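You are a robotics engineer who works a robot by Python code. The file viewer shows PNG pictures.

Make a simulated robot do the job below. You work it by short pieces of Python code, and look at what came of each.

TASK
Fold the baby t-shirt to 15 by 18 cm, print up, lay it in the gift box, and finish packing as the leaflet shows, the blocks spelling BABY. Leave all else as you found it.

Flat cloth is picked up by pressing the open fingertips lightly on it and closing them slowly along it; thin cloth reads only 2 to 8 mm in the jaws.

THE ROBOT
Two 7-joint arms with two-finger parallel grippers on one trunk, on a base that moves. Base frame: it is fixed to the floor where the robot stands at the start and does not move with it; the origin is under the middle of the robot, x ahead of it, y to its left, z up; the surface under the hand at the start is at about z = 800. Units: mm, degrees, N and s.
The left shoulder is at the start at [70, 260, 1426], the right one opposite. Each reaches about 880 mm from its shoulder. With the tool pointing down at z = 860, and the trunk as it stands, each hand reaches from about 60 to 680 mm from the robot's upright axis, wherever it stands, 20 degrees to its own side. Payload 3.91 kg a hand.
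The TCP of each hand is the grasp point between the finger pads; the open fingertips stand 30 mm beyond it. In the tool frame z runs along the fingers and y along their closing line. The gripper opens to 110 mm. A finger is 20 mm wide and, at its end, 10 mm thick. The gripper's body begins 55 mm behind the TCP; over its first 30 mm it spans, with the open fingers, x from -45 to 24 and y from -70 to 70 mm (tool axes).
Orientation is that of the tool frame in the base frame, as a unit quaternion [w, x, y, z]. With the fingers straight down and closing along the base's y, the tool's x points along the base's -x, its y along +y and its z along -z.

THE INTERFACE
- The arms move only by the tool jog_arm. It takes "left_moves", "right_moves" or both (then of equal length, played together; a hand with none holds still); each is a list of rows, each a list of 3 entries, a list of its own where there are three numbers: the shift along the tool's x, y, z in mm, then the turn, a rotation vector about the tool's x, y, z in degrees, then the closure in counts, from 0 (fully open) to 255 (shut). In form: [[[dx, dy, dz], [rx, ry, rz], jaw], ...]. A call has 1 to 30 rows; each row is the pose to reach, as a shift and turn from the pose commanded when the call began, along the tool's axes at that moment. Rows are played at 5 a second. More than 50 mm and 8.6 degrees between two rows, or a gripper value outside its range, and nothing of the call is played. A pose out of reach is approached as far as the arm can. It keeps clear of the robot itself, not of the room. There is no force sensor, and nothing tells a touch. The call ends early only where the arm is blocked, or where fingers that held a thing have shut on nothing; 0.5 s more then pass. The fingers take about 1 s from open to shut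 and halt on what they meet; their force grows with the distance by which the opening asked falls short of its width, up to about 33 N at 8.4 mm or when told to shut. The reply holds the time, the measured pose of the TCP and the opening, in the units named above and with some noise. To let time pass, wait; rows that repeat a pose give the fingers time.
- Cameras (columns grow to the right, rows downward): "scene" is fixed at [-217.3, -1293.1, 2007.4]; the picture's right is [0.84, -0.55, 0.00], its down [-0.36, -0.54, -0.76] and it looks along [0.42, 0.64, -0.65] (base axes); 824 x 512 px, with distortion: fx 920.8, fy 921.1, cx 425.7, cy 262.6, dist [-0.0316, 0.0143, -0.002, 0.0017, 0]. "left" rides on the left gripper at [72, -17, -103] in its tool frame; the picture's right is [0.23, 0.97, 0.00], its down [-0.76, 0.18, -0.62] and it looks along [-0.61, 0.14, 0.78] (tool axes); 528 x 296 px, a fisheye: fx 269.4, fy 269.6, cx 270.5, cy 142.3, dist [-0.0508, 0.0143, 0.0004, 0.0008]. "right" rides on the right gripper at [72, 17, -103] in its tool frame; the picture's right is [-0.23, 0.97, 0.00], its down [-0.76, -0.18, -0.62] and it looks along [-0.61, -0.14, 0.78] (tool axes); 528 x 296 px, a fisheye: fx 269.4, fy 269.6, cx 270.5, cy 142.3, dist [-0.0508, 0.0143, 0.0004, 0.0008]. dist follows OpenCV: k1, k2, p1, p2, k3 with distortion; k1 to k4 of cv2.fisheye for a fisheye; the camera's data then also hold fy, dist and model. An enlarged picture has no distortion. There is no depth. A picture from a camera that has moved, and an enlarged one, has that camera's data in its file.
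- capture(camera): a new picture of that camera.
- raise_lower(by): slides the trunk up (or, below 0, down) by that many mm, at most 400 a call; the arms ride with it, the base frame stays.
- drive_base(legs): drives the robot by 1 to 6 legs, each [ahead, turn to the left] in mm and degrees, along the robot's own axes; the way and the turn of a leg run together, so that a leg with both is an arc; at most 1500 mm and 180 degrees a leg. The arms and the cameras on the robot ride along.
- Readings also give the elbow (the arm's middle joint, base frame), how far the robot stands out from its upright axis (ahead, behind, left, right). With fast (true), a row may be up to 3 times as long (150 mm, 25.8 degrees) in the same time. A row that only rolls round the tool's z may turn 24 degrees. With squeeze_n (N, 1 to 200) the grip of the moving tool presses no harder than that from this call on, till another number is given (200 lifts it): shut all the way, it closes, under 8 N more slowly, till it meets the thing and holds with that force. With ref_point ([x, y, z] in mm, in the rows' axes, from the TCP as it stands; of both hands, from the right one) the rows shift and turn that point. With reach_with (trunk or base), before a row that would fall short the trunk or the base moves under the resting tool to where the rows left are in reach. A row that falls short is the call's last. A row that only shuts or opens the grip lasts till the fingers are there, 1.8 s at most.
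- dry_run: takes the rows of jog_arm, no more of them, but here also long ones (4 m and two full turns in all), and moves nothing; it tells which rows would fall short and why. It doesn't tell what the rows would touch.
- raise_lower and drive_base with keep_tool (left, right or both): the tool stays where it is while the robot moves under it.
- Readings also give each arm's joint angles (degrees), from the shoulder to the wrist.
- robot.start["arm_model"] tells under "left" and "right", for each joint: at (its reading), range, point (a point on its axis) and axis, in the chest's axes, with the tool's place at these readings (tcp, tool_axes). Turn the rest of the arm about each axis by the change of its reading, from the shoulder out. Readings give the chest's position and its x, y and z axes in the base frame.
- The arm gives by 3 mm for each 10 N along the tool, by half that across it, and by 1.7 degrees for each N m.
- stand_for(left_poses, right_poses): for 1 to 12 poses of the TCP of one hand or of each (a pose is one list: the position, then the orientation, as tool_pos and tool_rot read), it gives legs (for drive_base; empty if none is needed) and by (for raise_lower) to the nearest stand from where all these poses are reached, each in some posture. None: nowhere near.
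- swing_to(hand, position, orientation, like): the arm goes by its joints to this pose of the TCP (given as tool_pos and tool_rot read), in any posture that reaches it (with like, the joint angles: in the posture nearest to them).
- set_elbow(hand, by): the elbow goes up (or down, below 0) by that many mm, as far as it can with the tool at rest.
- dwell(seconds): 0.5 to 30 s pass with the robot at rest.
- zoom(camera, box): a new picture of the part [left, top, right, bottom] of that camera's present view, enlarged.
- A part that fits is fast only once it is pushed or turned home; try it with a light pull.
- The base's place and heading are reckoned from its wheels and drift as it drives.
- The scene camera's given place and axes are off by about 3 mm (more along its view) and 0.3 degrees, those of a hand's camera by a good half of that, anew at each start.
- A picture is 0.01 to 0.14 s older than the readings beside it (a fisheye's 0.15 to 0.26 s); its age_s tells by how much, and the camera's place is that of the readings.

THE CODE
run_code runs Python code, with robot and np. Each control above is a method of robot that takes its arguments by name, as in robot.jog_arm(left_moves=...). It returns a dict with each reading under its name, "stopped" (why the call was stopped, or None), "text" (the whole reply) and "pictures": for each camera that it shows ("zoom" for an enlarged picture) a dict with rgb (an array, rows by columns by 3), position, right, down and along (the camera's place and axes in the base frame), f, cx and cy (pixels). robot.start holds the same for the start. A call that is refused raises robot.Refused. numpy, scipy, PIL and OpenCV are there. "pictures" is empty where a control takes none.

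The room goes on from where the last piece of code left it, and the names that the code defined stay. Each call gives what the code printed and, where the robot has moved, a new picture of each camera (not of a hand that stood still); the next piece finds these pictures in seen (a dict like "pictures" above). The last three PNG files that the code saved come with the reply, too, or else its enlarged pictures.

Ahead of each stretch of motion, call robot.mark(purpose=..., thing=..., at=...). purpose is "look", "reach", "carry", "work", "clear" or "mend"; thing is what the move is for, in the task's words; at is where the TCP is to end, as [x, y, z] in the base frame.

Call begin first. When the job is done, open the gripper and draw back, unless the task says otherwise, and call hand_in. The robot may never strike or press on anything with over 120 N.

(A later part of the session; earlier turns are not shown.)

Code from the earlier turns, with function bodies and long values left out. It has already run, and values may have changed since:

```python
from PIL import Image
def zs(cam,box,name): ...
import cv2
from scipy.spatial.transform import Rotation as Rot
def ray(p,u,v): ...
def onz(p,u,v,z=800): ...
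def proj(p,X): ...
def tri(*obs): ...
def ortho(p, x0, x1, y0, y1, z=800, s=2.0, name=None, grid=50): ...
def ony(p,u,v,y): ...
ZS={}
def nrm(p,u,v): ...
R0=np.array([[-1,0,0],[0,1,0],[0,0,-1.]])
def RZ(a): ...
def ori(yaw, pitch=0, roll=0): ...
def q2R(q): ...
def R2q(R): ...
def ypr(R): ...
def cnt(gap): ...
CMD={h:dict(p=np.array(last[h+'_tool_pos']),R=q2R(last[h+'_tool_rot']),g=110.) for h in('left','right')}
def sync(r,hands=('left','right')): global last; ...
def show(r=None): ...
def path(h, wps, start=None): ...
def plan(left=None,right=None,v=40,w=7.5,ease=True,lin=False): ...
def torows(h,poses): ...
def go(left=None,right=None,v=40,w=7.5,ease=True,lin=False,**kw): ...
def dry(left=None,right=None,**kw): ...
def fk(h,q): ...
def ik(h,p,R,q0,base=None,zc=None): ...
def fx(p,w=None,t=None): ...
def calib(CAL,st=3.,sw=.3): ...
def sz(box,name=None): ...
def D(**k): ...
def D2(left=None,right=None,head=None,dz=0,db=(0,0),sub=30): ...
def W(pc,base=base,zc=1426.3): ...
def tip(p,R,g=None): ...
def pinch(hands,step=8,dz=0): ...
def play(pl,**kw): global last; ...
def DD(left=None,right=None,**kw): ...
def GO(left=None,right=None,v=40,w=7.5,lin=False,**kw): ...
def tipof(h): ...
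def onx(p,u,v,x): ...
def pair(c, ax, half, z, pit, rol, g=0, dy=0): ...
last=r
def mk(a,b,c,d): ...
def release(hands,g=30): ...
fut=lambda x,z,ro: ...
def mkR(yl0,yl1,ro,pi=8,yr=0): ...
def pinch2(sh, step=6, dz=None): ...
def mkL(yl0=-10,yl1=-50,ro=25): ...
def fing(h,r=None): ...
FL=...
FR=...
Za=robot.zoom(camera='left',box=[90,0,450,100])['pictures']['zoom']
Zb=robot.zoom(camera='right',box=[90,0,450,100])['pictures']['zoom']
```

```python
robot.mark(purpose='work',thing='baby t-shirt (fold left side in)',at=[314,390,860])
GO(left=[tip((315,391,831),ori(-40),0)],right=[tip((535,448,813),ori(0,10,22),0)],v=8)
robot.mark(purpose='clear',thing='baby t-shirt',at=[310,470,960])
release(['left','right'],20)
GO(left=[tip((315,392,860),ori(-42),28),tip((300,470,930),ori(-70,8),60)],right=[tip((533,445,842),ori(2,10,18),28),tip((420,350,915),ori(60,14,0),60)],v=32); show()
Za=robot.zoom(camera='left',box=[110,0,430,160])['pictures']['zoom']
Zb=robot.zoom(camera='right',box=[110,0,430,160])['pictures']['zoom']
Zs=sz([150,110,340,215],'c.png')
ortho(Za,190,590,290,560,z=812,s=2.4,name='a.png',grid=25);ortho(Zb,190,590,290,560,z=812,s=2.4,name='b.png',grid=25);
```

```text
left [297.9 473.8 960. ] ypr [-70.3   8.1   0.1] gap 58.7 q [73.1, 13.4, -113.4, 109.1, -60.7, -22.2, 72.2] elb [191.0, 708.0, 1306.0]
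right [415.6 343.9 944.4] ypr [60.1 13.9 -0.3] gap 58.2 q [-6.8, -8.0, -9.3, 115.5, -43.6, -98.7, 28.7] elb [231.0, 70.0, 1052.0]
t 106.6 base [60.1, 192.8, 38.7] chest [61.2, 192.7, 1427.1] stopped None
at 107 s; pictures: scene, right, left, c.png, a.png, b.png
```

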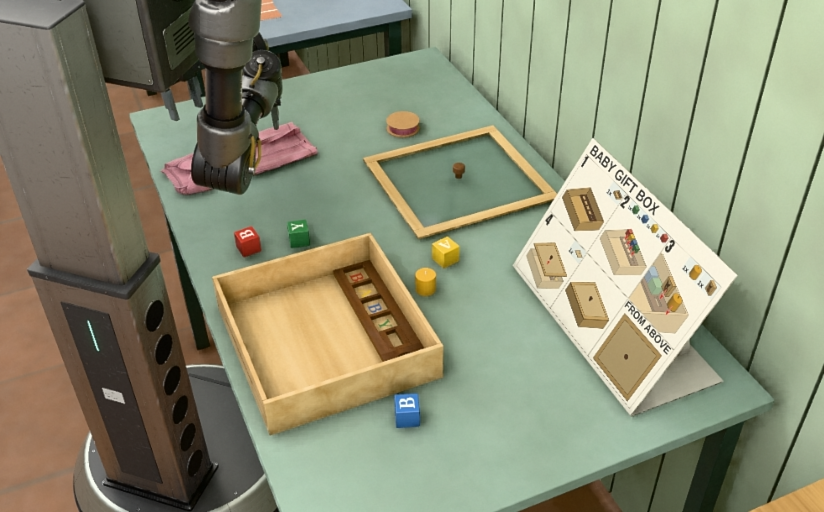

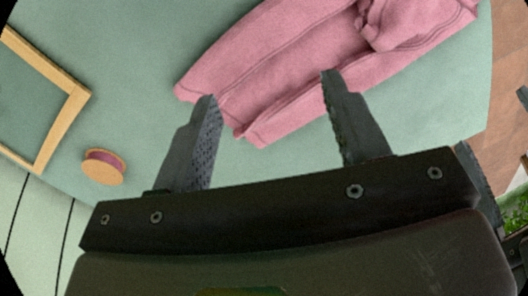

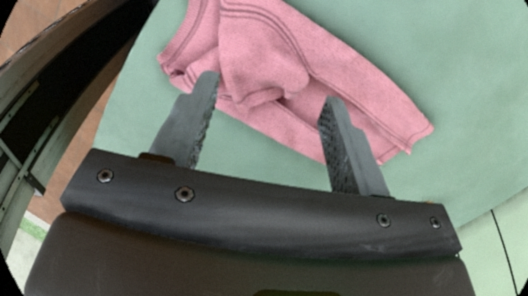

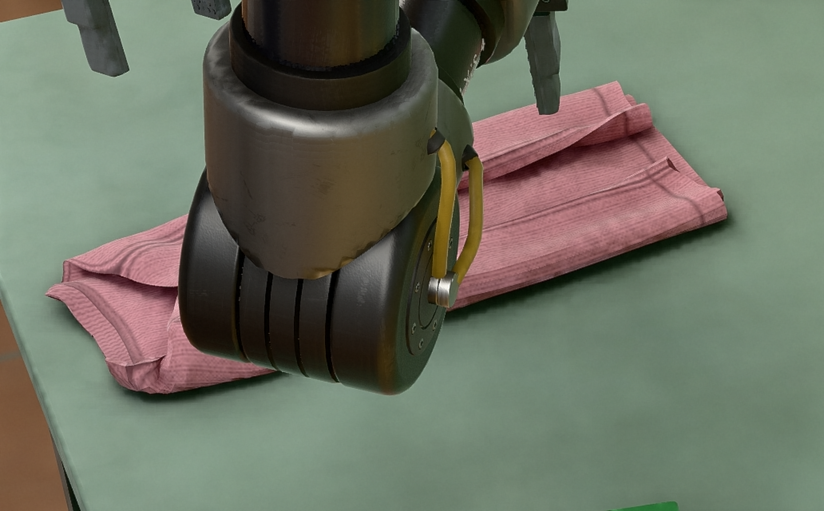

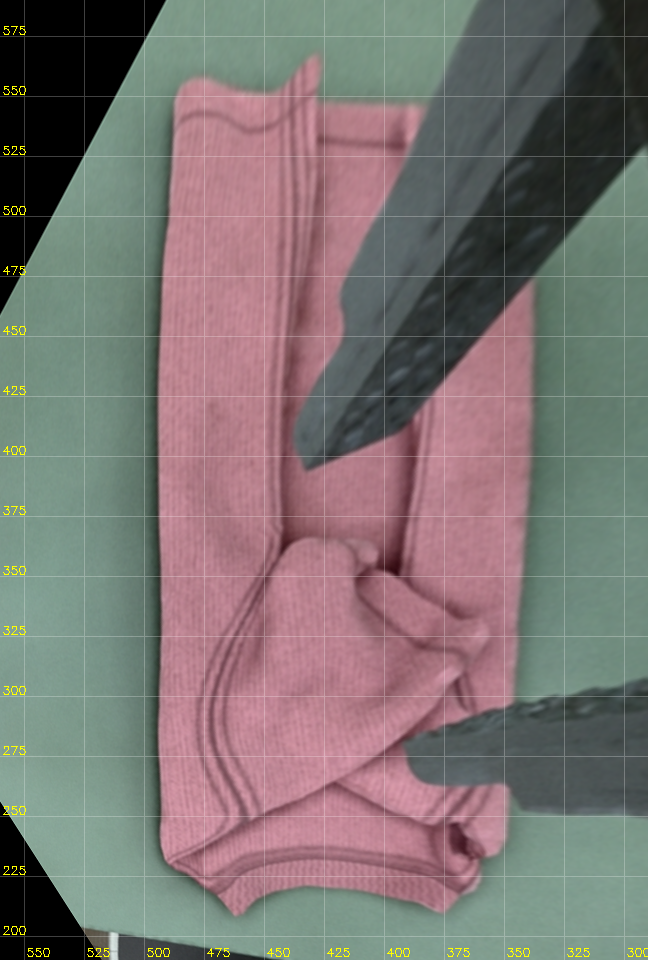

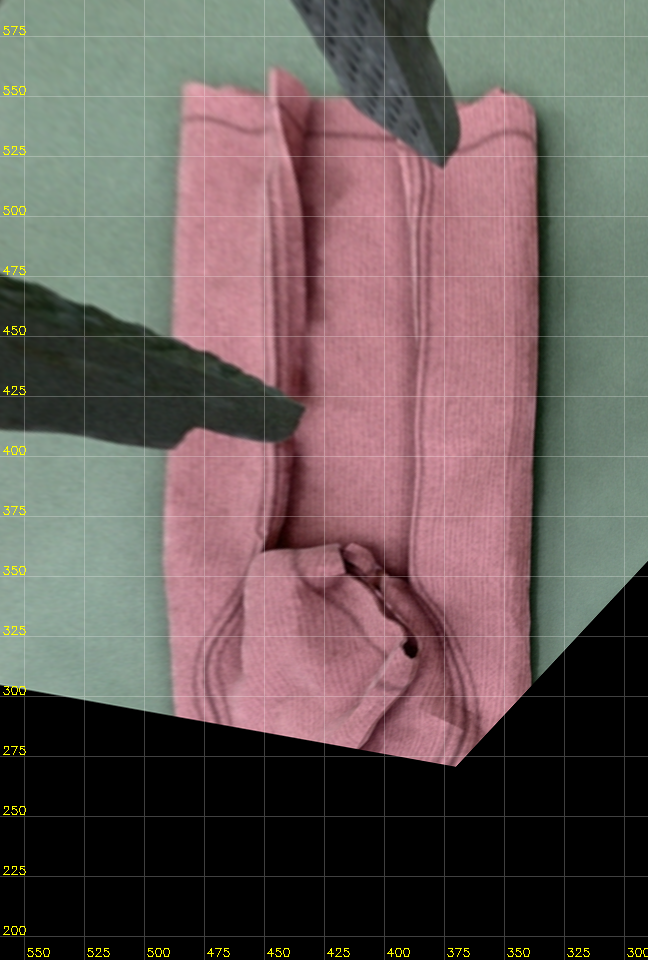

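```python
def mkH(rend=-12,pit=12):
    ks=[(236,858,8),(236,805.5,8),(256,835,10),(315,895,14),(400,935,12),(480,900,2),(535,855,rend*.7),(553,828,rend)]
    L=[];Rr=[]
    for i,(x,z,ro) in enumerate(ks):
        dy=-(x-236)*0.02
        g=45 if i<2 else 0
        L.append(tip((x+2,478+dy,z),ori(-91,pit,ro),g));Rr.append(tip((x,364+dy,z),ori(89,pit,-ro),g))
    return L,Rr
for rend in(-12,0):
    L,Rr=mkH(rend)
    for hd,dz in((None,0),(33,0),(28,0),(30,-60),(24,0)): print(rend,end=' ');D2(left=L,right=Rr,head=hd,dz=dz)
```

```text
-12 head None dz 0 20 rows; left hand would fall short: rows 18..20 (row 18: joint 2, 3 at its end (1 is at the shoulder); short by 15.0 mm and 2.0 degrees; the last pose is in reach with the trunk moved by -500.0 mm; )
right hand would fall short: rows 19..20 (row 19: the arm would meet the robot's body; short by 28.0 mm and 4.0 degrees; another posture of the arm reaches the last pose; ) [[array([525., 478., 900.]), array([522., 352., 900.])], [array([551., 478., 873.]), array([549., 352., 873.])]]
-12 head 33 dz 0 20 rows; left hand would fall short: rows 19..20 (row 19: joint 2, 3 at its end (1 is at the shoulder); short by 34.0 mm and 4.0 degrees; the last pose is in reach with the trunk moved by -150.0 mm; ) [[array([520., 525., 873.]), array([530., 399., 873.])]]
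-12 head 28 dz 0 21 rows; left hand would fall short: rows 20..21 (row 20: joint 3 at its end (1 is at the shoulder); short by 19.0 mm and 2.0 degrees; the last pose is in reach with the trunk moved by -200.0 mm; ) [[array([489., 564., 873.]), array([511., 440., 873.])]]
-12 head 30 dz -60 21 rows; left hand would fall short: rows 20..21 (row 20: joint 3 at its end (1 is at the shoulder); short by 7.0 mm and 1.0 degrees; the last pose is in reach with the trunk moved by -150.0 mm; )
right hand would fall short: rows 13..21 (row 13: the arm would meet the robot's body; short by 18.0 mm and 0.0 degrees; another posture of the arm reaches the last pose; ) [[array([502., 549., 933.]), array([519., 424., 933.])], [array([274., 518., 991.]), array([291., 393., 991.])]]
-12 head 24 dz 0 21 rows; left hand would fall short: rows 20..21 (row 20: joint 3 at its end (1 is at the shoulder); short by 7.0 mm and 1.0 degrees; the last pose is in reach with the trunk moved by -150.0 mm; ) [[array([462., 593., 873.]), array([492., 470., 873.])]]
0 head None dz 0 19 rows; left hand would fall short: rows 18..19 (row 18: the arm would meet the robot's body; short by 37.0 mm and 1.0 degrees; the last pose is in reach with the trunk moved by -200.0 mm; ) [[array([545., 478., 874.]), array([543., 352., 874.])]]
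0 head 33 dz 0 20 rows; left hand would fall short: rows 19..20 (row 19: joint 2, 3 at its end (1 is at the shoulder); short by 5.0 mm and 0.0 degrees; the last pose is in reach with the trunk moved by -150.0 mm; ) [[array([514., 525., 874.]), array([525., 399., 874.])]]
0 head 28 dz 0 21 rows; every row is in reach []
0 head 30 dz -60 20 rows; right hand would fall short: rows 13..20 (row 13: the arm would meet the robot's body; short by 39.0 mm and 0.0 degrees; another posture of the arm reaches the last pose; ) [[array([ 292.,  521., 1003.]), array([ 309.,  396., 1003.])]]
0 head 24 dz 0 21 rows; every row is in reach []
at 107 s; pictures: scene
```

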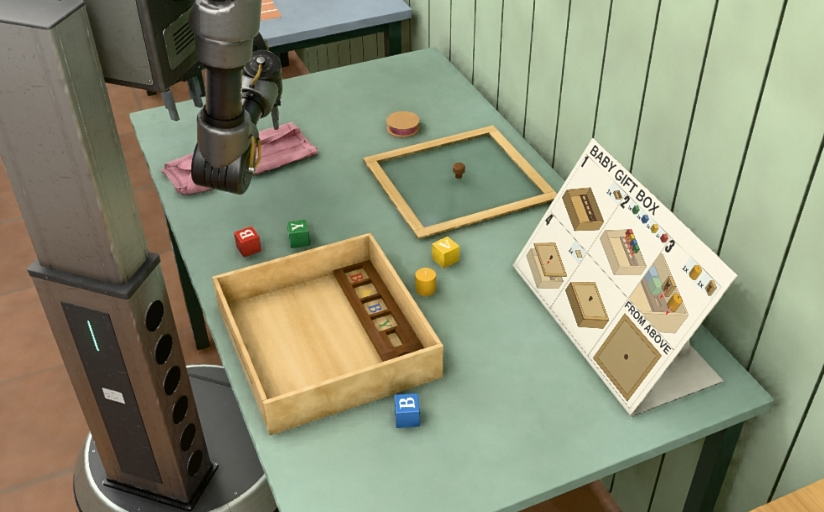

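```python
robot.mark(purpose='reach',thing='baby t-shirt shoulder corners',at=[234,484,887])
r=robot.drive_base(legs=[[0,-15.5]]); sync(r)
L,Rr=mkH(-6); print(DD(left=L,right=Rr))
GO(left=L[:1],right=Rr[:1],v=30); show()
Za=zs('left',[170,0,370,170],'a.png')
Zb=zs('right',[170,0,370,170],'b.png')
a=ortho(Za,190,330,410,520,z=812,s=4,grid=20);b=ortho(Zb,190,330,320,430,z=812,s=4,grid=20);Image.fromarray(np.hstack([a,b])).save('c.png')
```

```text
21 rows; left hand would fall short: row 21 (row 21: joint 3 at its end (1 is at the shoulder); short by 4.0 mm and 0.0 degrees; another posture of the arm reaches the last pose; ) [[array([558., 478., 857.]), array([556., 351., 857.])]]
False
left [233.8 483.6 887. ] ypr [-90.8  12.    7.7] gap 44.6 q [57.2, 40.4, -121.2, 118.6, -31.5, -41.0, 32.5] elb [163.0, 764.0, 1249.0]
right [231.7 357.  887. ] ypr [89.  12.  -8.1] gap 46.2 q [10.1, -0.7, -70.5, 97.1, -52.0, -89.9, 58.0] elb [284.0, 42.0, 1057.0]
t 110.5 base [60.6, 193.5, 23.3] chest [61.3, 192.5, 1427.6] stopped None
at 110 s; pictures: scene, right, left, a.png, b.png, c.png
```

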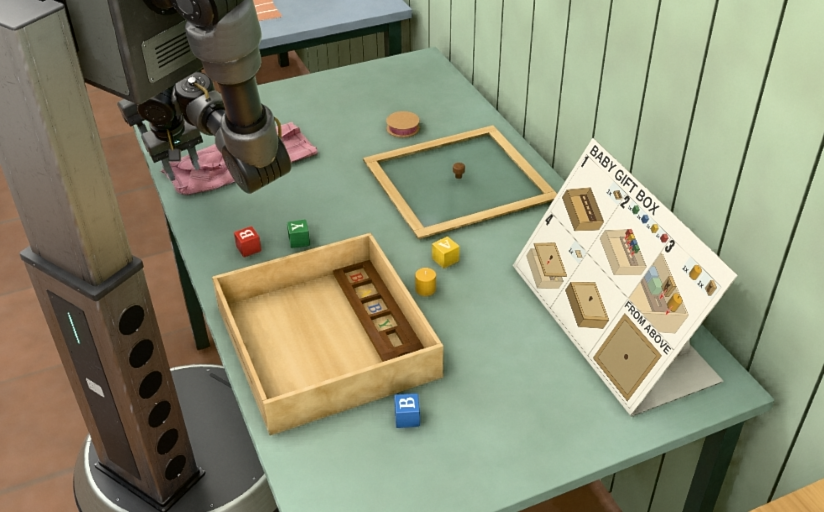

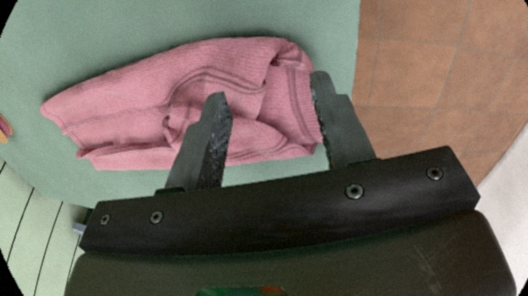

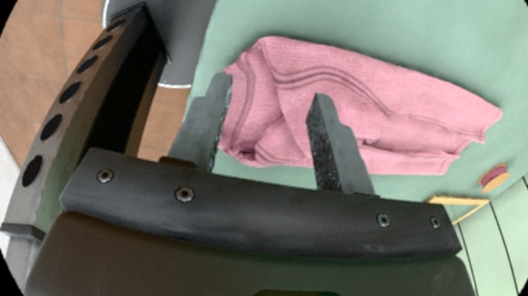

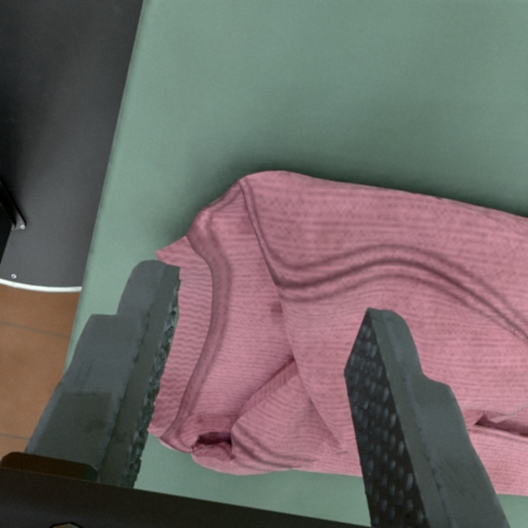

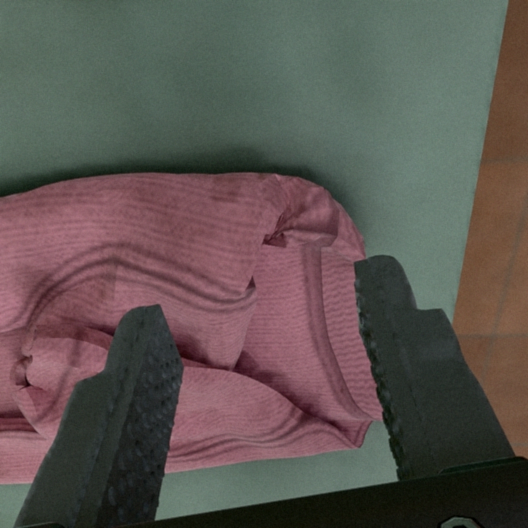

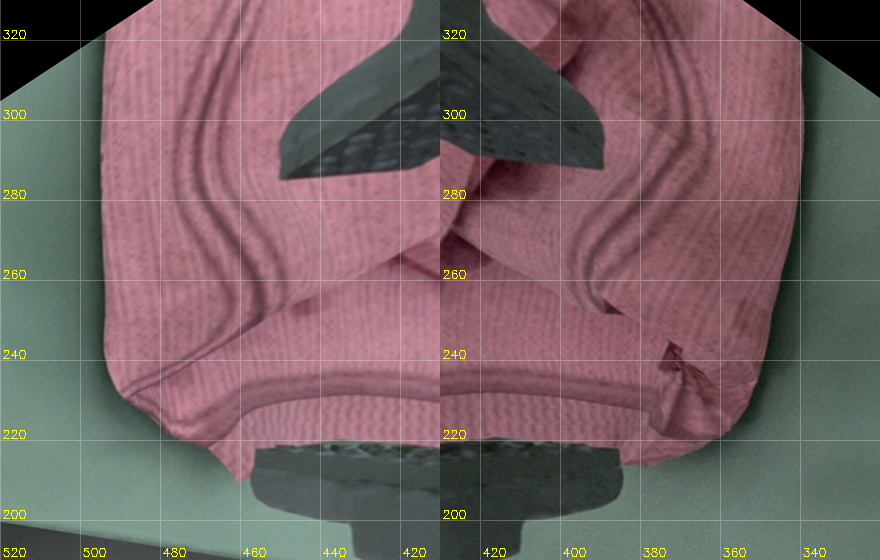

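```python
robot.mark(purpose='reach',thing='baby t-shirt shoulder corners',at=[236,485,835])
GO(left=[tip((236.5,480,805.7),ori(-91,10,7),45)],right=[tip((232.5,362,806),ori(89,10,-7),47)],v=14); show(); print(CMD['left']['p'],CMD['right']['p'])
pinch2({'left':(10,0,0.5),'right':(11,0,0.5)}); show(); print(CMD['left']['p'],CMD['right']['p'])
Za=zs('left',[170,0,370,170],'a.png')
Zb=zs('right',[170,0,370,170],'b.png')
```

```text
left [232.5 485.3 834.9] ypr [-91.   10.3   6.9] gap 44.6 q [51.7, 37.5, -121.0, 108.8, -26.9, -39.2, 26.4] elb [160.0, 745.0, 1219.0]
right [228.7 356.3 835.2] ypr [89.2 10.  -7.3] gap 46.2 q [17.6, -0.5, -83.0, 87.0, -43.8, -79.2, 62.2] elb [322.0, 58.0, 1068.0]
t 111.8 base [60.6, 193.5, 23.3] chest [61.0, 192.8, 1427.6] stopped None
[232.9 485.2 835. ] [228.8 356.9 835.3]
left [242.5 484.8 836.2] ypr [-90.9   9.9   7. ] gap 4.1 q [52.3, 36.5, -120.3, 108.1, -28.7, -38.8, 27.8] elb [168.0, 742.0, 1220.0]
right [239.7 357.1 836.6] ypr [89.1 10.2 -7.2] gap 6.4 q [17.8, 0.0, -81.2, 87.1, -44.7, -78.7, 61.4] elb [326.0, 56.0, 1069.0]
t 113.9 base [60.6, 193.5, 23.3] chest [60.6, 192.6, 1427.6] stopped None
[242.9 485.2 835.5] [239.8 356.9 835.8]
at 114 s; pictures: scene, right, left, a.png, b.png
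```

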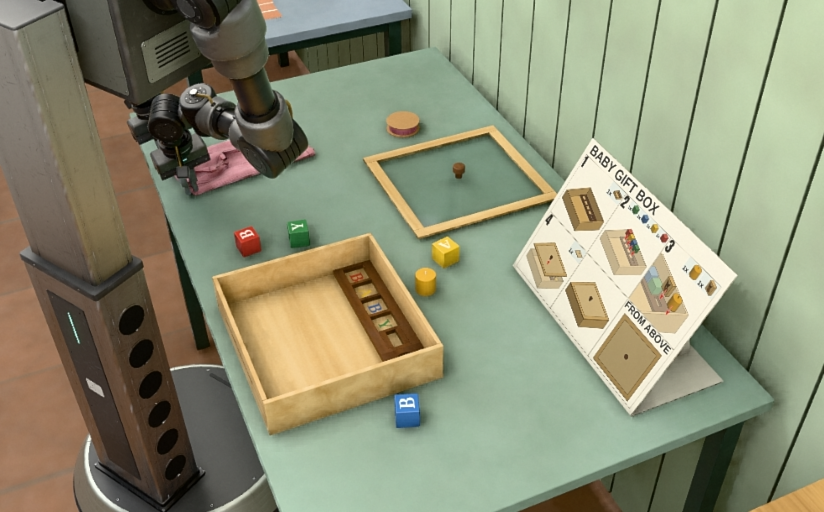

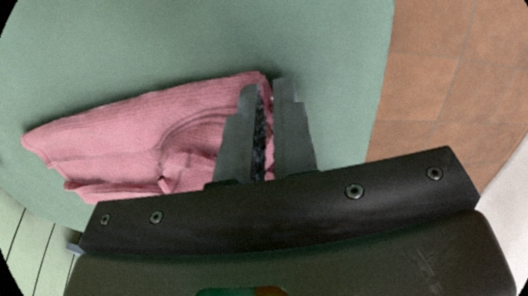

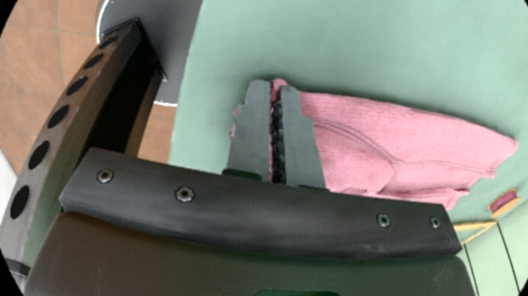

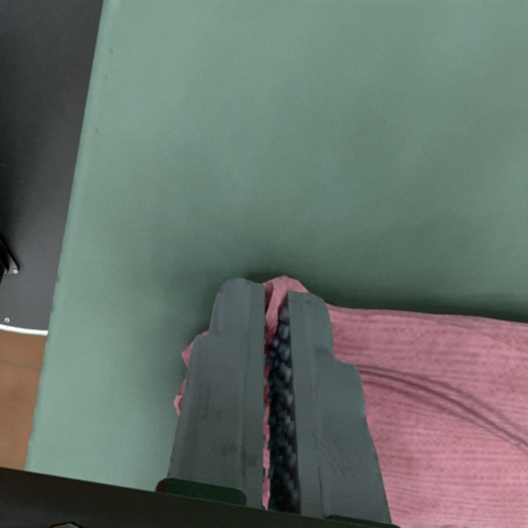

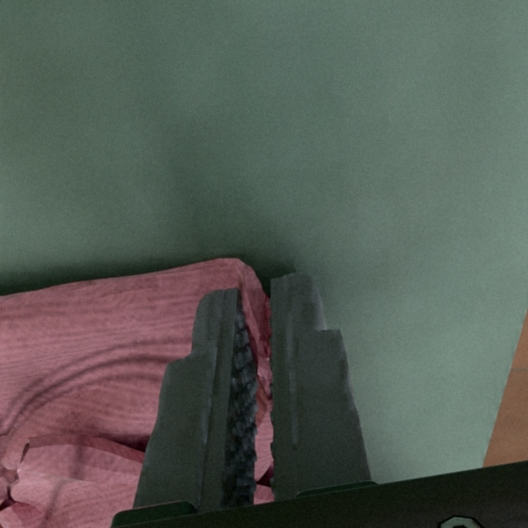

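```python
robot.mark(purpose='work',thing='baby t-shirt (fold in half, print up)',at=[546,478,860])
ks=[(260,832,9),(312,892,14),(398,932,12),(475,900,4),(528,856,-1),(545,830,-3)]
L=[tip((x+2.5,480-(x-245)*.022,z),ori(-91,11,ro),0) for x,z,ro in ks];Rr=[tip((x,362-(x-245)*.030,z),ori(89,11,-ro),0) for x,z,ro in ks]
GO(left=L,right=Rr,v=20,w=4); show()
Za=zs('left',[40,0,400,190],'a.png')
Zb=zs('right',[140,0,500,190],'b.png')
Zs=sz([200,100,350,200],'c.png')
```

```text
left [548.8 478.1 859.8] ypr [-90.7  10.8  -3.1] gap 3.7 q [64.2, -8.6, -125.2, 24.8, -51.4, 25.2, 22.7] elb [355.0, 512.0, 1250.0]
right [546.7 346.7 859.7] ypr [89.1 11.3  3. ] gap 6.2 q [65.4, 5.6, -115.3, 64.3, -44.0, -6.6, 82.7] elb [543.0, 105.0, 1257.0]
t 119.3 base [60.6, 193.5, 23.3] chest [61.2, 191.7, 1427.1] stopped None
at 119 s; pictures: scene, right, left, a.png, b.png, c.png
```

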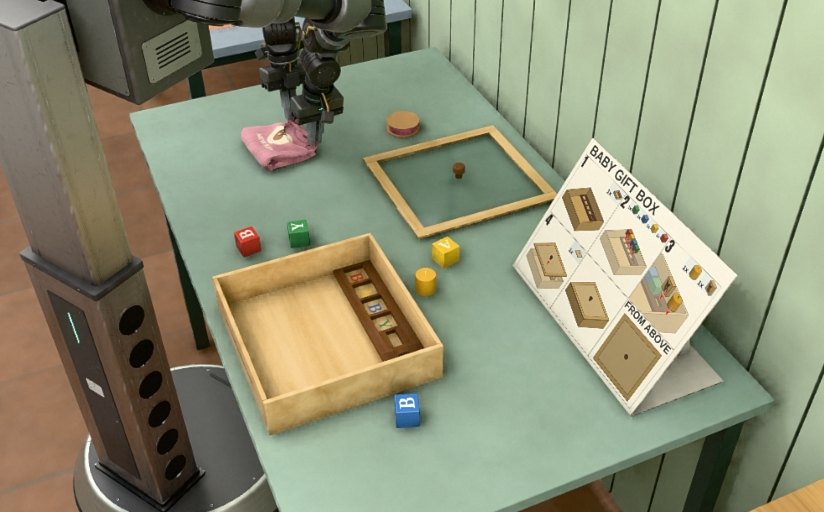

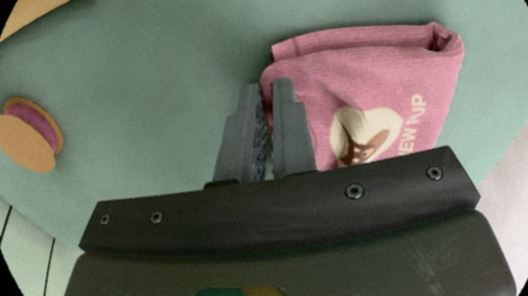

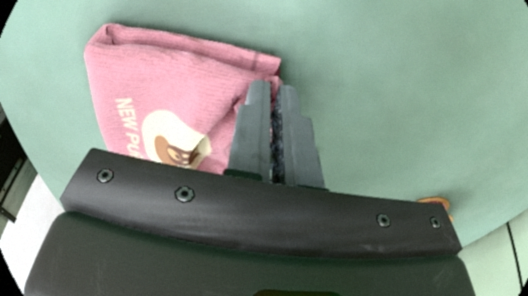

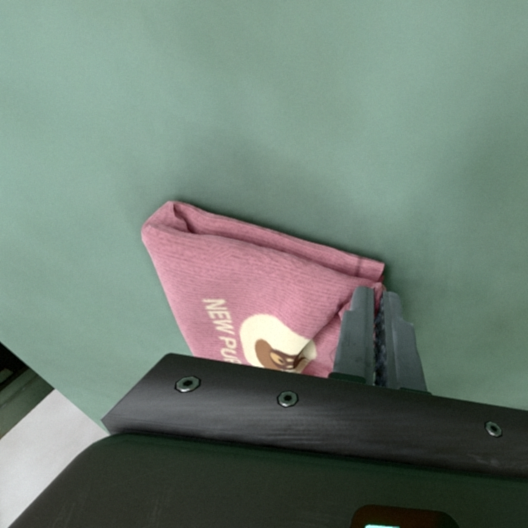

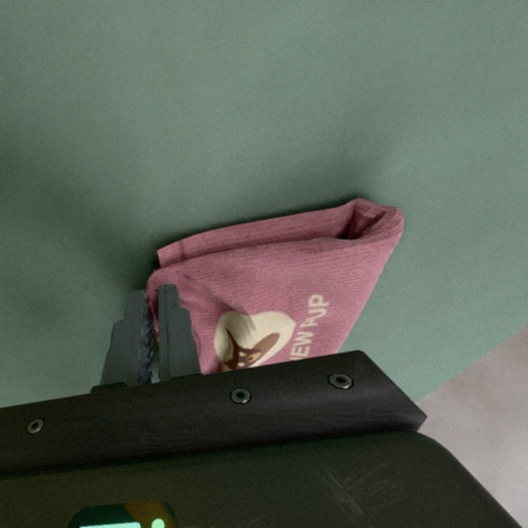

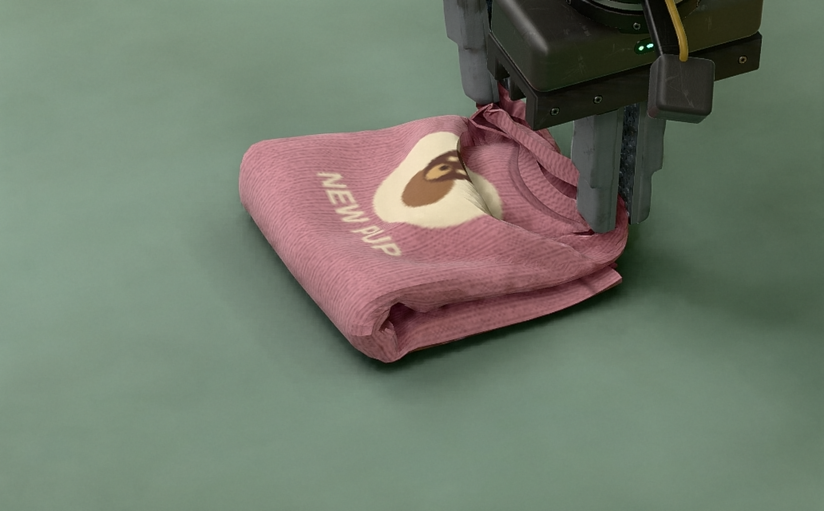

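```python
a=ortho(Za,370,610,400,530,z=815,s=3,grid=25);b=ortho(Zb,370,610,310,440,z=815,s=3,grid=25);Image.fromarray(np.hstack([a,b])).save('a.png')
ortho(Zs,370,610,310,560,z=815,s=3,grid=25,name='b.png');
print(tri((Zb,159,251),(Zs,621,283)),tri((Zb,362,199),(Zs,392,362)),tri((Zb,402,212),(Zs,362,335)),tri((Za,172,202),(Zs,243,200)))
print('text N',tri((Za,205,302),(Zs,322,176)),'P',tri((Zb,324,296),(Zs,398,252)))
```

```text
(array([537.9, 334.8, 807. ]), [0.2, 0.2]) (array([423.9, 336.4, 806.5]), [0.1, 0.1]) (array([413.1, 339.8, 823.1]), [0.0, 0.0]) (array([424.9, 492.9, 805.8]), [1.3, 1.3])
text N (array([447. , 449.9, 834.7]), [0.3, 0.3]) P (array([448.7, 374. , 835.1]), [0.3, 0.3])
at 119 s; pictures: a.png, b.png
```

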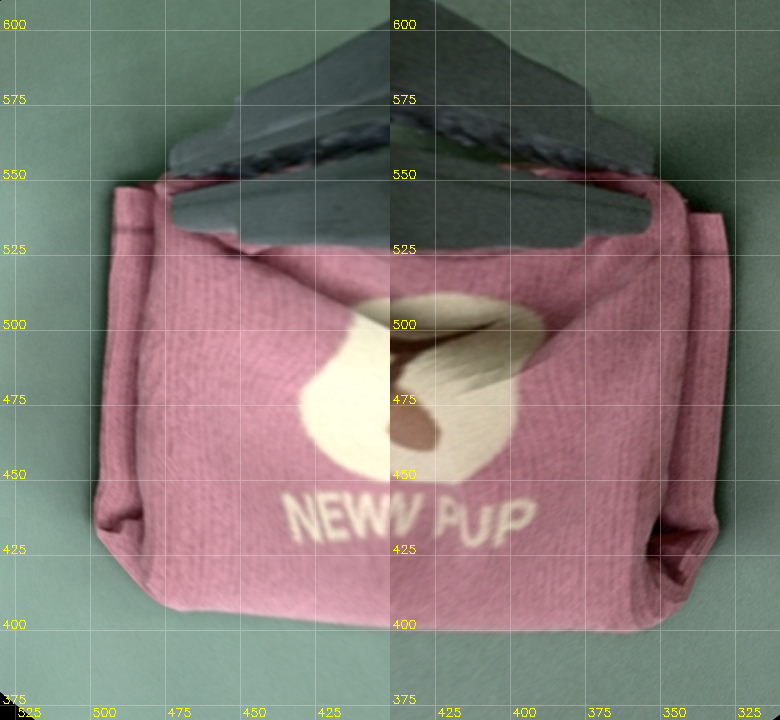

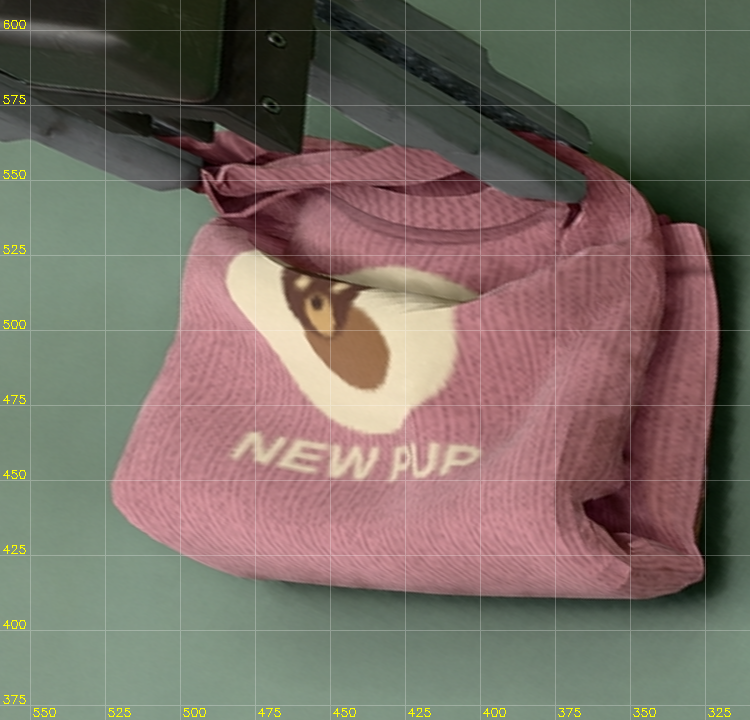

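```python
robot.mark(purpose='clear',thing='baby t-shirt (let go, stroking the shoulders flat)',at=[560,480,900])
ks=[(549,825,-1,0),(553,823,0,14),(560,822,2,22),(574,821,6,24),(588,823,10,24),(585,850,10,30),(540,895,8,45)]
L=[tip((x+2.5,473,z),ori(-91,11,ro),g) for x,z,ro,g in ks];Rr=[tip((x,353,z),ori(89,11,-ro),g) for x,z,ro,g in ks]
GO(left=L[:5],right=Rr[:5],v=7,w=4)
GO(left=L[5:],right=Rr[5:],v=25); show()
Za=zs('left',[60,0,340,150],'a.png')
Zb=zs('right',[200,0,480,150],'b.png')
Zs=sz([220,100,370,200],'c.png')
```

```text
left [538.2 478.1 923.8] ypr [-90.9  11.1   8. ] gap 46.0 q [71.8, 11.3, -111.0, 68.9, -48.0, -3.6, 34.3] elb [332.0, 640.0, 1300.0]
right [535.9 346.9 924.1] ypr [89.  11.1 -8.2] gap 45.3 q [71.2, 8.0, -113.2, 84.1, -51.9, -25.7, 97.2] elb [563.0, 97.0, 1294.0]
t 123.6 base [60.6, 193.5, 23.3] chest [61.1, 192.8, 1427.6] stopped None
at 124 s; pictures: scene, right, left, a.png, b.png, c.png
```

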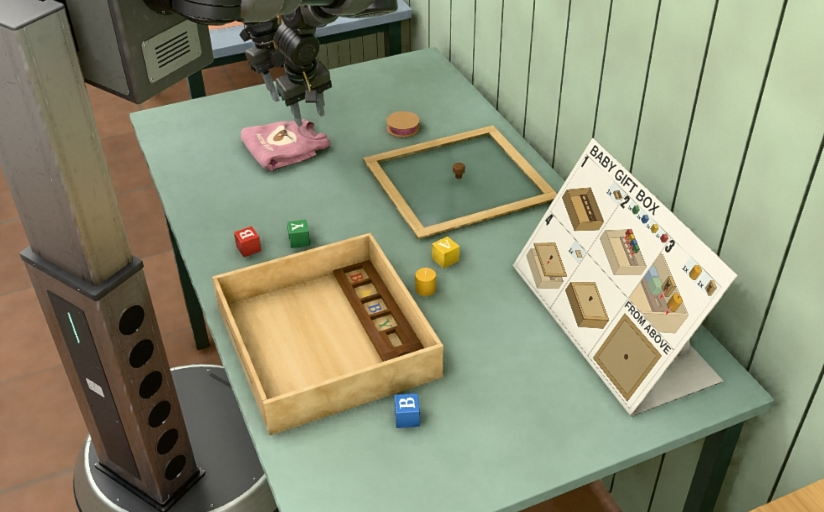

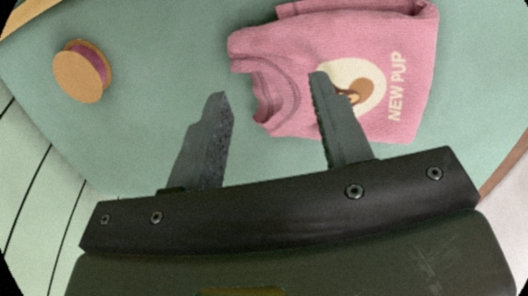

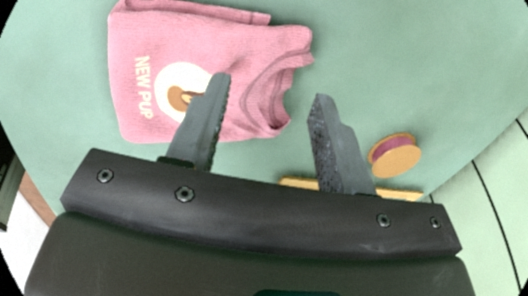

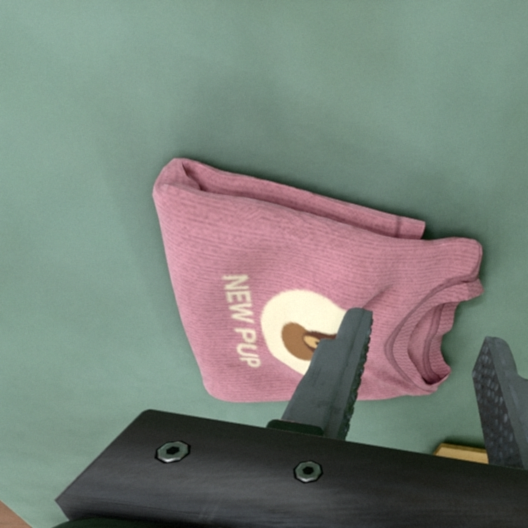

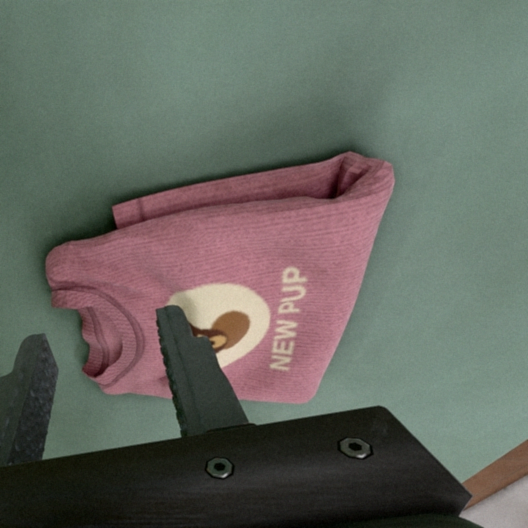

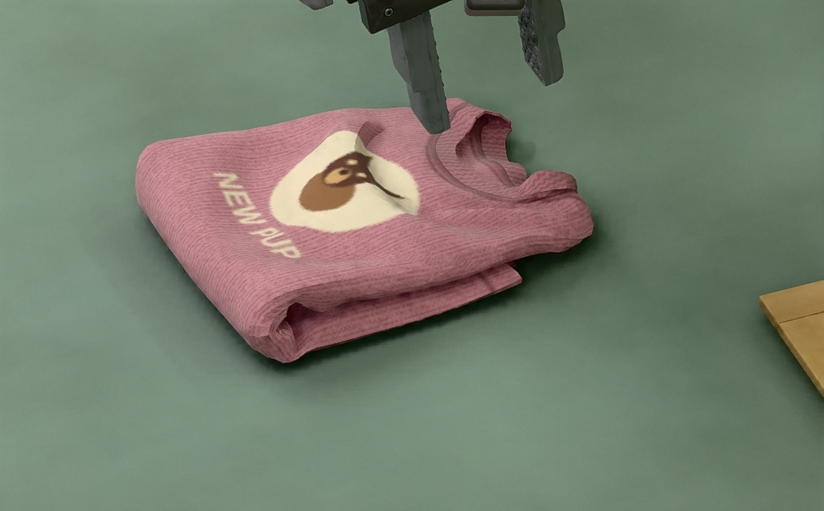

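```python
def pinkmask(im):
    h=cv2.cvtColor(im,cv2.COLOR_RGB2HSV).astype(int); r,g,b=[im[...,i].astype(int) for i in range(3)]
    return (r>g+12)&(b>g-6)&(r>40)
def carve(views,xr,yr,zr=(803,850),st=1.5,extra=None):
    xs=np.arange(*xr,st);ys=np.arange(*yr,st);zz=np.arange(*zr,3.)
    G=np.stack(np.meshgrid(xs,ys,zz,indexing='ij'),-1).reshape(-1,3);keep=np.ones(len(G),bool)
    for p in views:
        im=p['rgb'];r,g,b=[im[...,i].astype(int) for i in range(3)]
        bg=(g>r+6)&(g>b+2)&(g>r*1.12)
        bg=cv2.morphologyEx(bg.astype(np.uint8),cv2.MORPH_OPEN,np.ones((3,3),np.uint8))>0
        uv=np.round(proj(p,G)).astype(int);ins=(uv[:,0]>=0)&(uv[:,0]<im.shape[1])&(uv[:,1]>=0)&(uv[:,1]<im.shape[0])
        k=np.ones(len(G),bool);k[ins]=~bg[uv[ins,1],uv[ins,0]];keep&=k
    return G[keep]
a=ortho(Za,380,620,310,530,z=815,s=2.6,grid=25);b=ortho(Zb,380,620,310,530,z=815,s=2.6,grid=25);Image.fromarray(np.hstack([a,b])).save('a.png')
print('R collar',tri((Zb,52,292),(Zs,575,178)),'R shoulder',tri((Zb,46,268),(Zs,593,222)),'L collar',tri((Za,486,291),(Zs,511,122)),'nose R',tri((Zb,393,172),(Zs,257,337)),'nose L',tri((Za,153,190),(Zs,140,160)))
# box
B=fx(ZS['box'])
def zfor(p,a,b):
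    X=onz(p,*b,800);o,d=ray(p,*a);t=((X-o)[:2]@d[:2])/(d[:2]@d[:2]);return o+d*t
print('rim over foot',zfor(B,(652,297),(652,366)),zfor(B,(254,424),(268,498)))
for zt in(875,880):print(zt,[onz(B,*uv,zt) for uv in[(141,148),(491,51),(652,296),(254,424)]])
Image.fromarray(ZS['boxL']['rgb']).save('b.png');Image.fromarray(ZS['boxR']['rgb']).save('c.png')
```

```text
R collar (array([583.5, 362.1, 831.8]), [0.6, 0.6]) R shoulder (array([590.3, 359.2, 807.5]), [0.4, 0.4]) L collar (array([596.8, 452.3, 810.1]), [0.1, 0.1]) nose R (array([412.3, 342.5, 821.2]), [0.7, 0.7]) nose L (array([423.2, 486.8, 832.1]), [1.0, 1.0])
rim over foot [ 404.3 -389.2  878.5] [  90.7 -341.3  884. ]
875 [array([145.5,  -6.5, 875. ]), array([456.7, -56.7, 875. ]), array([ 406.9, -385.6,  875. ]), array([  93.2, -333.6,  875. ])]
880 [array([143.9, -12.2, 880. ]), array([453.7, -62.2, 880. ]), array([ 404.1, -389.6,  880. ]), array([  91.8, -337.8,  880. ])]
at 124 s; pictures: a.png, b.png, c.png
```

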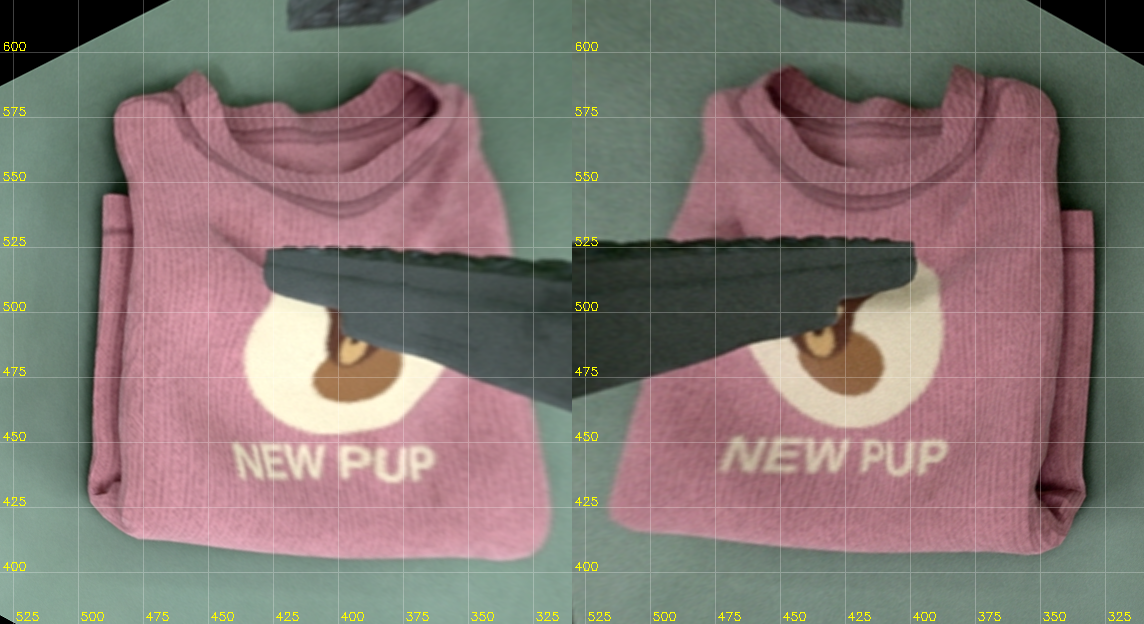

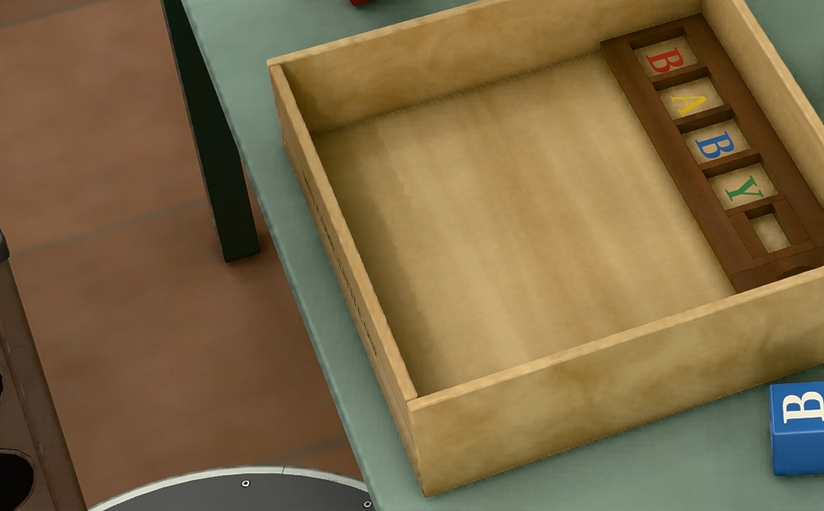

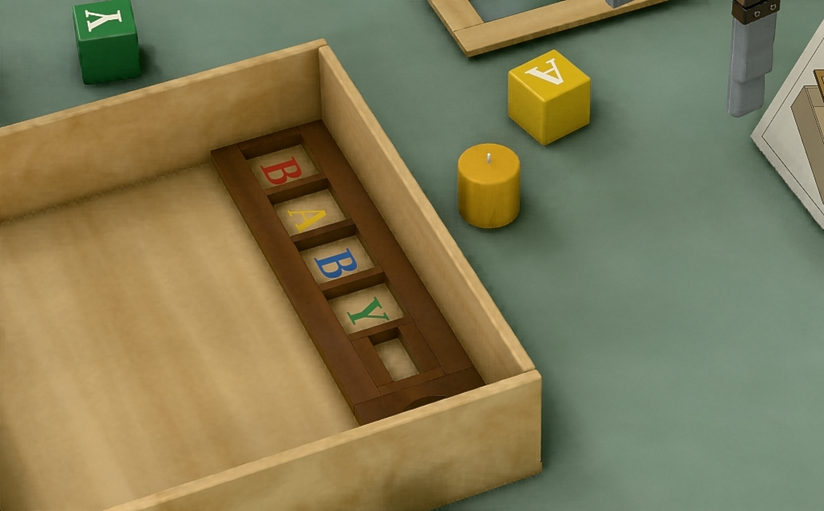

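```python
BO=np.array([144.,-12,0]);BA=-9.2
def b2w(u,v,z): return BO+RZ(BA)@[u,v,z]
def w2b(p): return RZ(BA).T@(np.array(p)-BO)
BR=fx(ZS['boxR']);BL=fx(ZS['boxL'])
print('inner far-left corner top',w2b(onz(BR,319,47,879)))
print('tray top z',zfor(BR,(319,47),(322,120)))
o,d=ray(BR,322,120);X=onz(BR,319,47,879);t=((X-o)[:2]@d[:2])/(d[:2]@d[:2]);print('tray top',o+d*t)
X=onz(BL,282,66,879);o,d=ray(BL,313,133);t=((X-o)[:2]@d[:2])/(d[:2]@d[:2]);print('floor',o+d*t,w2b(X))
for z in(816,820):print(z,w2b(onz(BR,211,150,z)),w2b(onz(BR,355,403,z)),w2b(onz(BR,322,120,z)))
Lp=[tip((423,472,865),ori(-93,10,10),46),tip((423,472,809),ori(-93,10,10),46),tip((445,472,880),ori(-90,11,18),0),tip((490,470,990),ori(-80,13,35),0),tip((520,465,1090),ori(-70,15,50),0)]
Rp=[tip((416,356,865),ori(87,10,-10),46),tip((416,356,809),ori(87,10,-10),46),tip((445,356,880),ori(90,11,-18),0),tip((510,356,990),ori(100,13,-35),0),tip((560,356,1090),ori(110,15,-50),0)]
print(DD(left=Lp,right=Rp))
```

```text
inner far-left corner top [309.1  -5.4 879. ]
tray top z [457.6 -49.5 863.2]
tray top [447.6 -66.4 816.7]
floor [160.8 -25.1 814.2] [  7.3  -8.8 879. ]
816 [231.2  -2.7 816. ] [ 232.3 -253.1  816. ] [308.7  -4.4 816. ]
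820 [229.9  -7.1 820. ] [ 231.  -256.7  820. ] [307.1  -8.8 820. ]
True
at 124 s; pictures: scene
```

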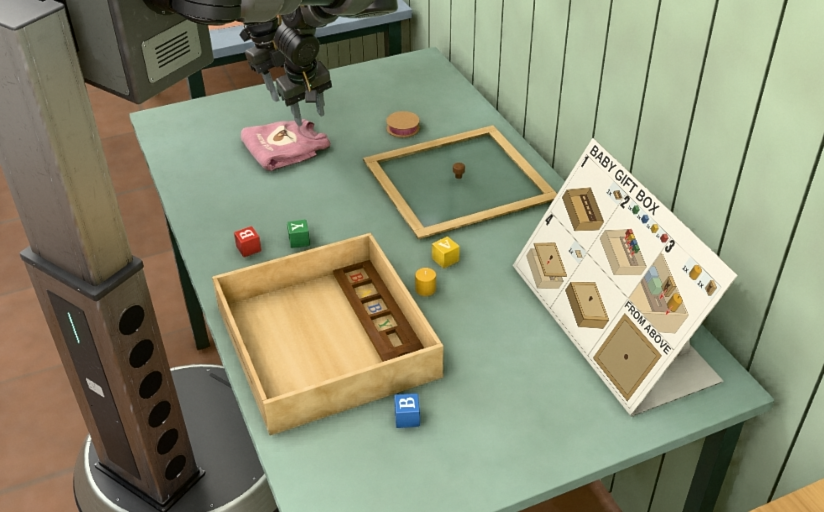

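```python
def rel(ws,base,dz=0):
    b=last['robot x, y, heading']; a=b[2]-base[2]
    return [(RZ(a)@(np.array(w[0])-[base[0],base[1],dz])+[b[0],b[1],0],RZ(a)@w[1],w[2]) for w in ws]
def mklay(vc=-165,ks=((225,1085,50),(222,985,38),(172,935,26),(108,872,12),(52,824,0))):
    L=[tip(b2w(u,vc+58,z),ori(BA-90,12,ro),0) for u,z,ro in ks];Rr=[tip(b2w(u,vc-58,z),ori(BA+90,12,-ro),0) for u,z,ro in ks];return L,Rr
Ll,Rl=mklay()
for base in((-60,-140,-9),(-100,-135,-9),(-140,-130,-9),(-100,-60,-20),(-80,0,-30)):
    print(base,DD(left=Lp+rel(Ll,base),right=Rp+rel(Rl,base),v=45,w=8))
```

```text
23 rows; left hand would fall short: rows 13..18 (row 13: the arm would meet the other arm; short by 13.0 mm and 2.0 degrees; another posture of the arm reaches the last pose; ) [[array([ 474.,  445., 1108.]), array([ 519.,  329., 1108.])]]
(-60, -140, -9) False
22 rows; left hand would fall short: rows 13..16 (row 13: the arm would meet the other arm; short by 14.0 mm and 2.0 degrees; another posture of the arm reaches the last pose; ) [[array([ 473.,  443., 1108.]), array([ 518.,  327., 1108.])]]
(-100, -135, -9) False
21 rows; left hand would fall short: rows 13..14 (row 13: the arm would meet the other arm; short by 17.0 mm and 2.0 degrees; another posture of the arm reaches the last pose; ) [[array([ 473.,  438., 1106.]), array([ 520.,  323., 1106.])]]
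(-140, -130, -9) False
22 rows; left hand would fall short: rows 13..15 (row 13: the arm would meet the other arm; short by 15.0 mm and 4.0 degrees; another posture of the arm reaches the last pose; ) [[array([ 474.,  447., 1108.]), array([ 526.,  335., 1108.])]]
(-100, -60, -20) False
23 rows; left hand would fall short: rows 13..17 (row 13: joint 5 at its end (1 is at the shoulder); short by 12.0 mm and 6.0 degrees; another posture of the arm reaches the last pose; ) [[array([ 485.,  455., 1108.]), array([ 535.,  343., 1108.])]]
(-80, 0, -30) False
at 124 s; pictures: scene
```

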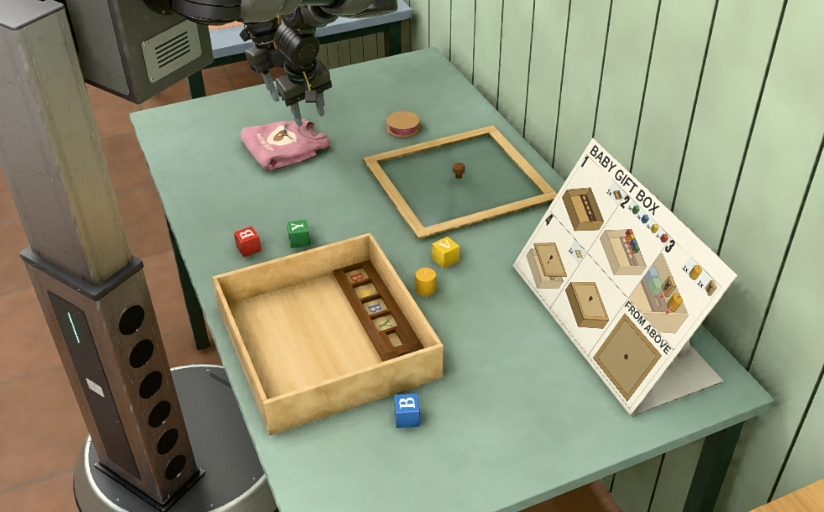

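```python
def ori2(yaw,pitch=0,roll=0):
    return RZ(yaw)@Rot.from_euler('x',roll,degrees=True).as_matrix()@Rot.from_euler('y',-pitch,degrees=True).as_matrix()@R0
def both(c,ax,half,z,pit,ro,g=0):
    n=RZ(ax)@[0,1,0];c=np.array([c[0],c[1],z],float)
    return tip(c+n*half,ori2(ax-90,pit,ro),g),tip(c-n*half,ori2(ax+90,pit,-ro),g)
def unz(s): return [a for a,b in s],[b for a,b in s]
def mk2(P,Rl):
    lift=[both((419.5,414),-3,58,865,10,10,46),both((419.5,414),-3,58,809,10,10,46),both((440,412),0,58,880,14,14),both((480,400),12,58,985,P*.85,Rl*.75),both((500,383),23,58,1090,P,Rl)]
    lay=[both(b2w(u,-165,0),BA,58,z,pi,ro) for u,z,pi,ro in((225,1085,P,Rl),(222,985,P*.85,Rl*.75),(172,935,P*.7,Rl*.5),(108,872,14,Rl*.25),(52,824,10,0))]
    return unz(lift),unz(lay)
for P,Rl in((25,30),(25,42),(35,30),(20,20)):
    (Lp,Rp),(Ll,Rl_)=mk2(P,Rl)
    for base in((-60,-140,-9),(-130,-130,-9),(-100,-60,-20)):
        print(P,Rl,base,DD(left=Lp+rel(Ll,base),right=Rp+rel(Rl_,base),v=45,w=8))
```

```text
25 30 (-60, -140, -9) True
25 30 (-130, -130, -9) True
25 30 (-100, -60, -20) True
25 42 (-60, -140, -9) True
25 42 (-130, -130, -9) True
22 rows; left hand would fall short: row 14 (row 14: the arm can't take that pose from this posture; short by 9.0 mm and 3.0 degrees; another posture of the arm reaches the last pose; ) [[array([ 430.,  434., 1106.]), array([ 509.,  316., 1106.])]]
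25 42 (-100, -60, -20) False
35 30 (-60, -140, -9) True
35 30 (-130, -130, -9) True
35 30 (-100, -60, -20) True
20 20 (-60, -140, -9) True
20 20 (-130, -130, -9) True
20 20 (-100, -60, -20) True
at 124 s; pictures: scene
```

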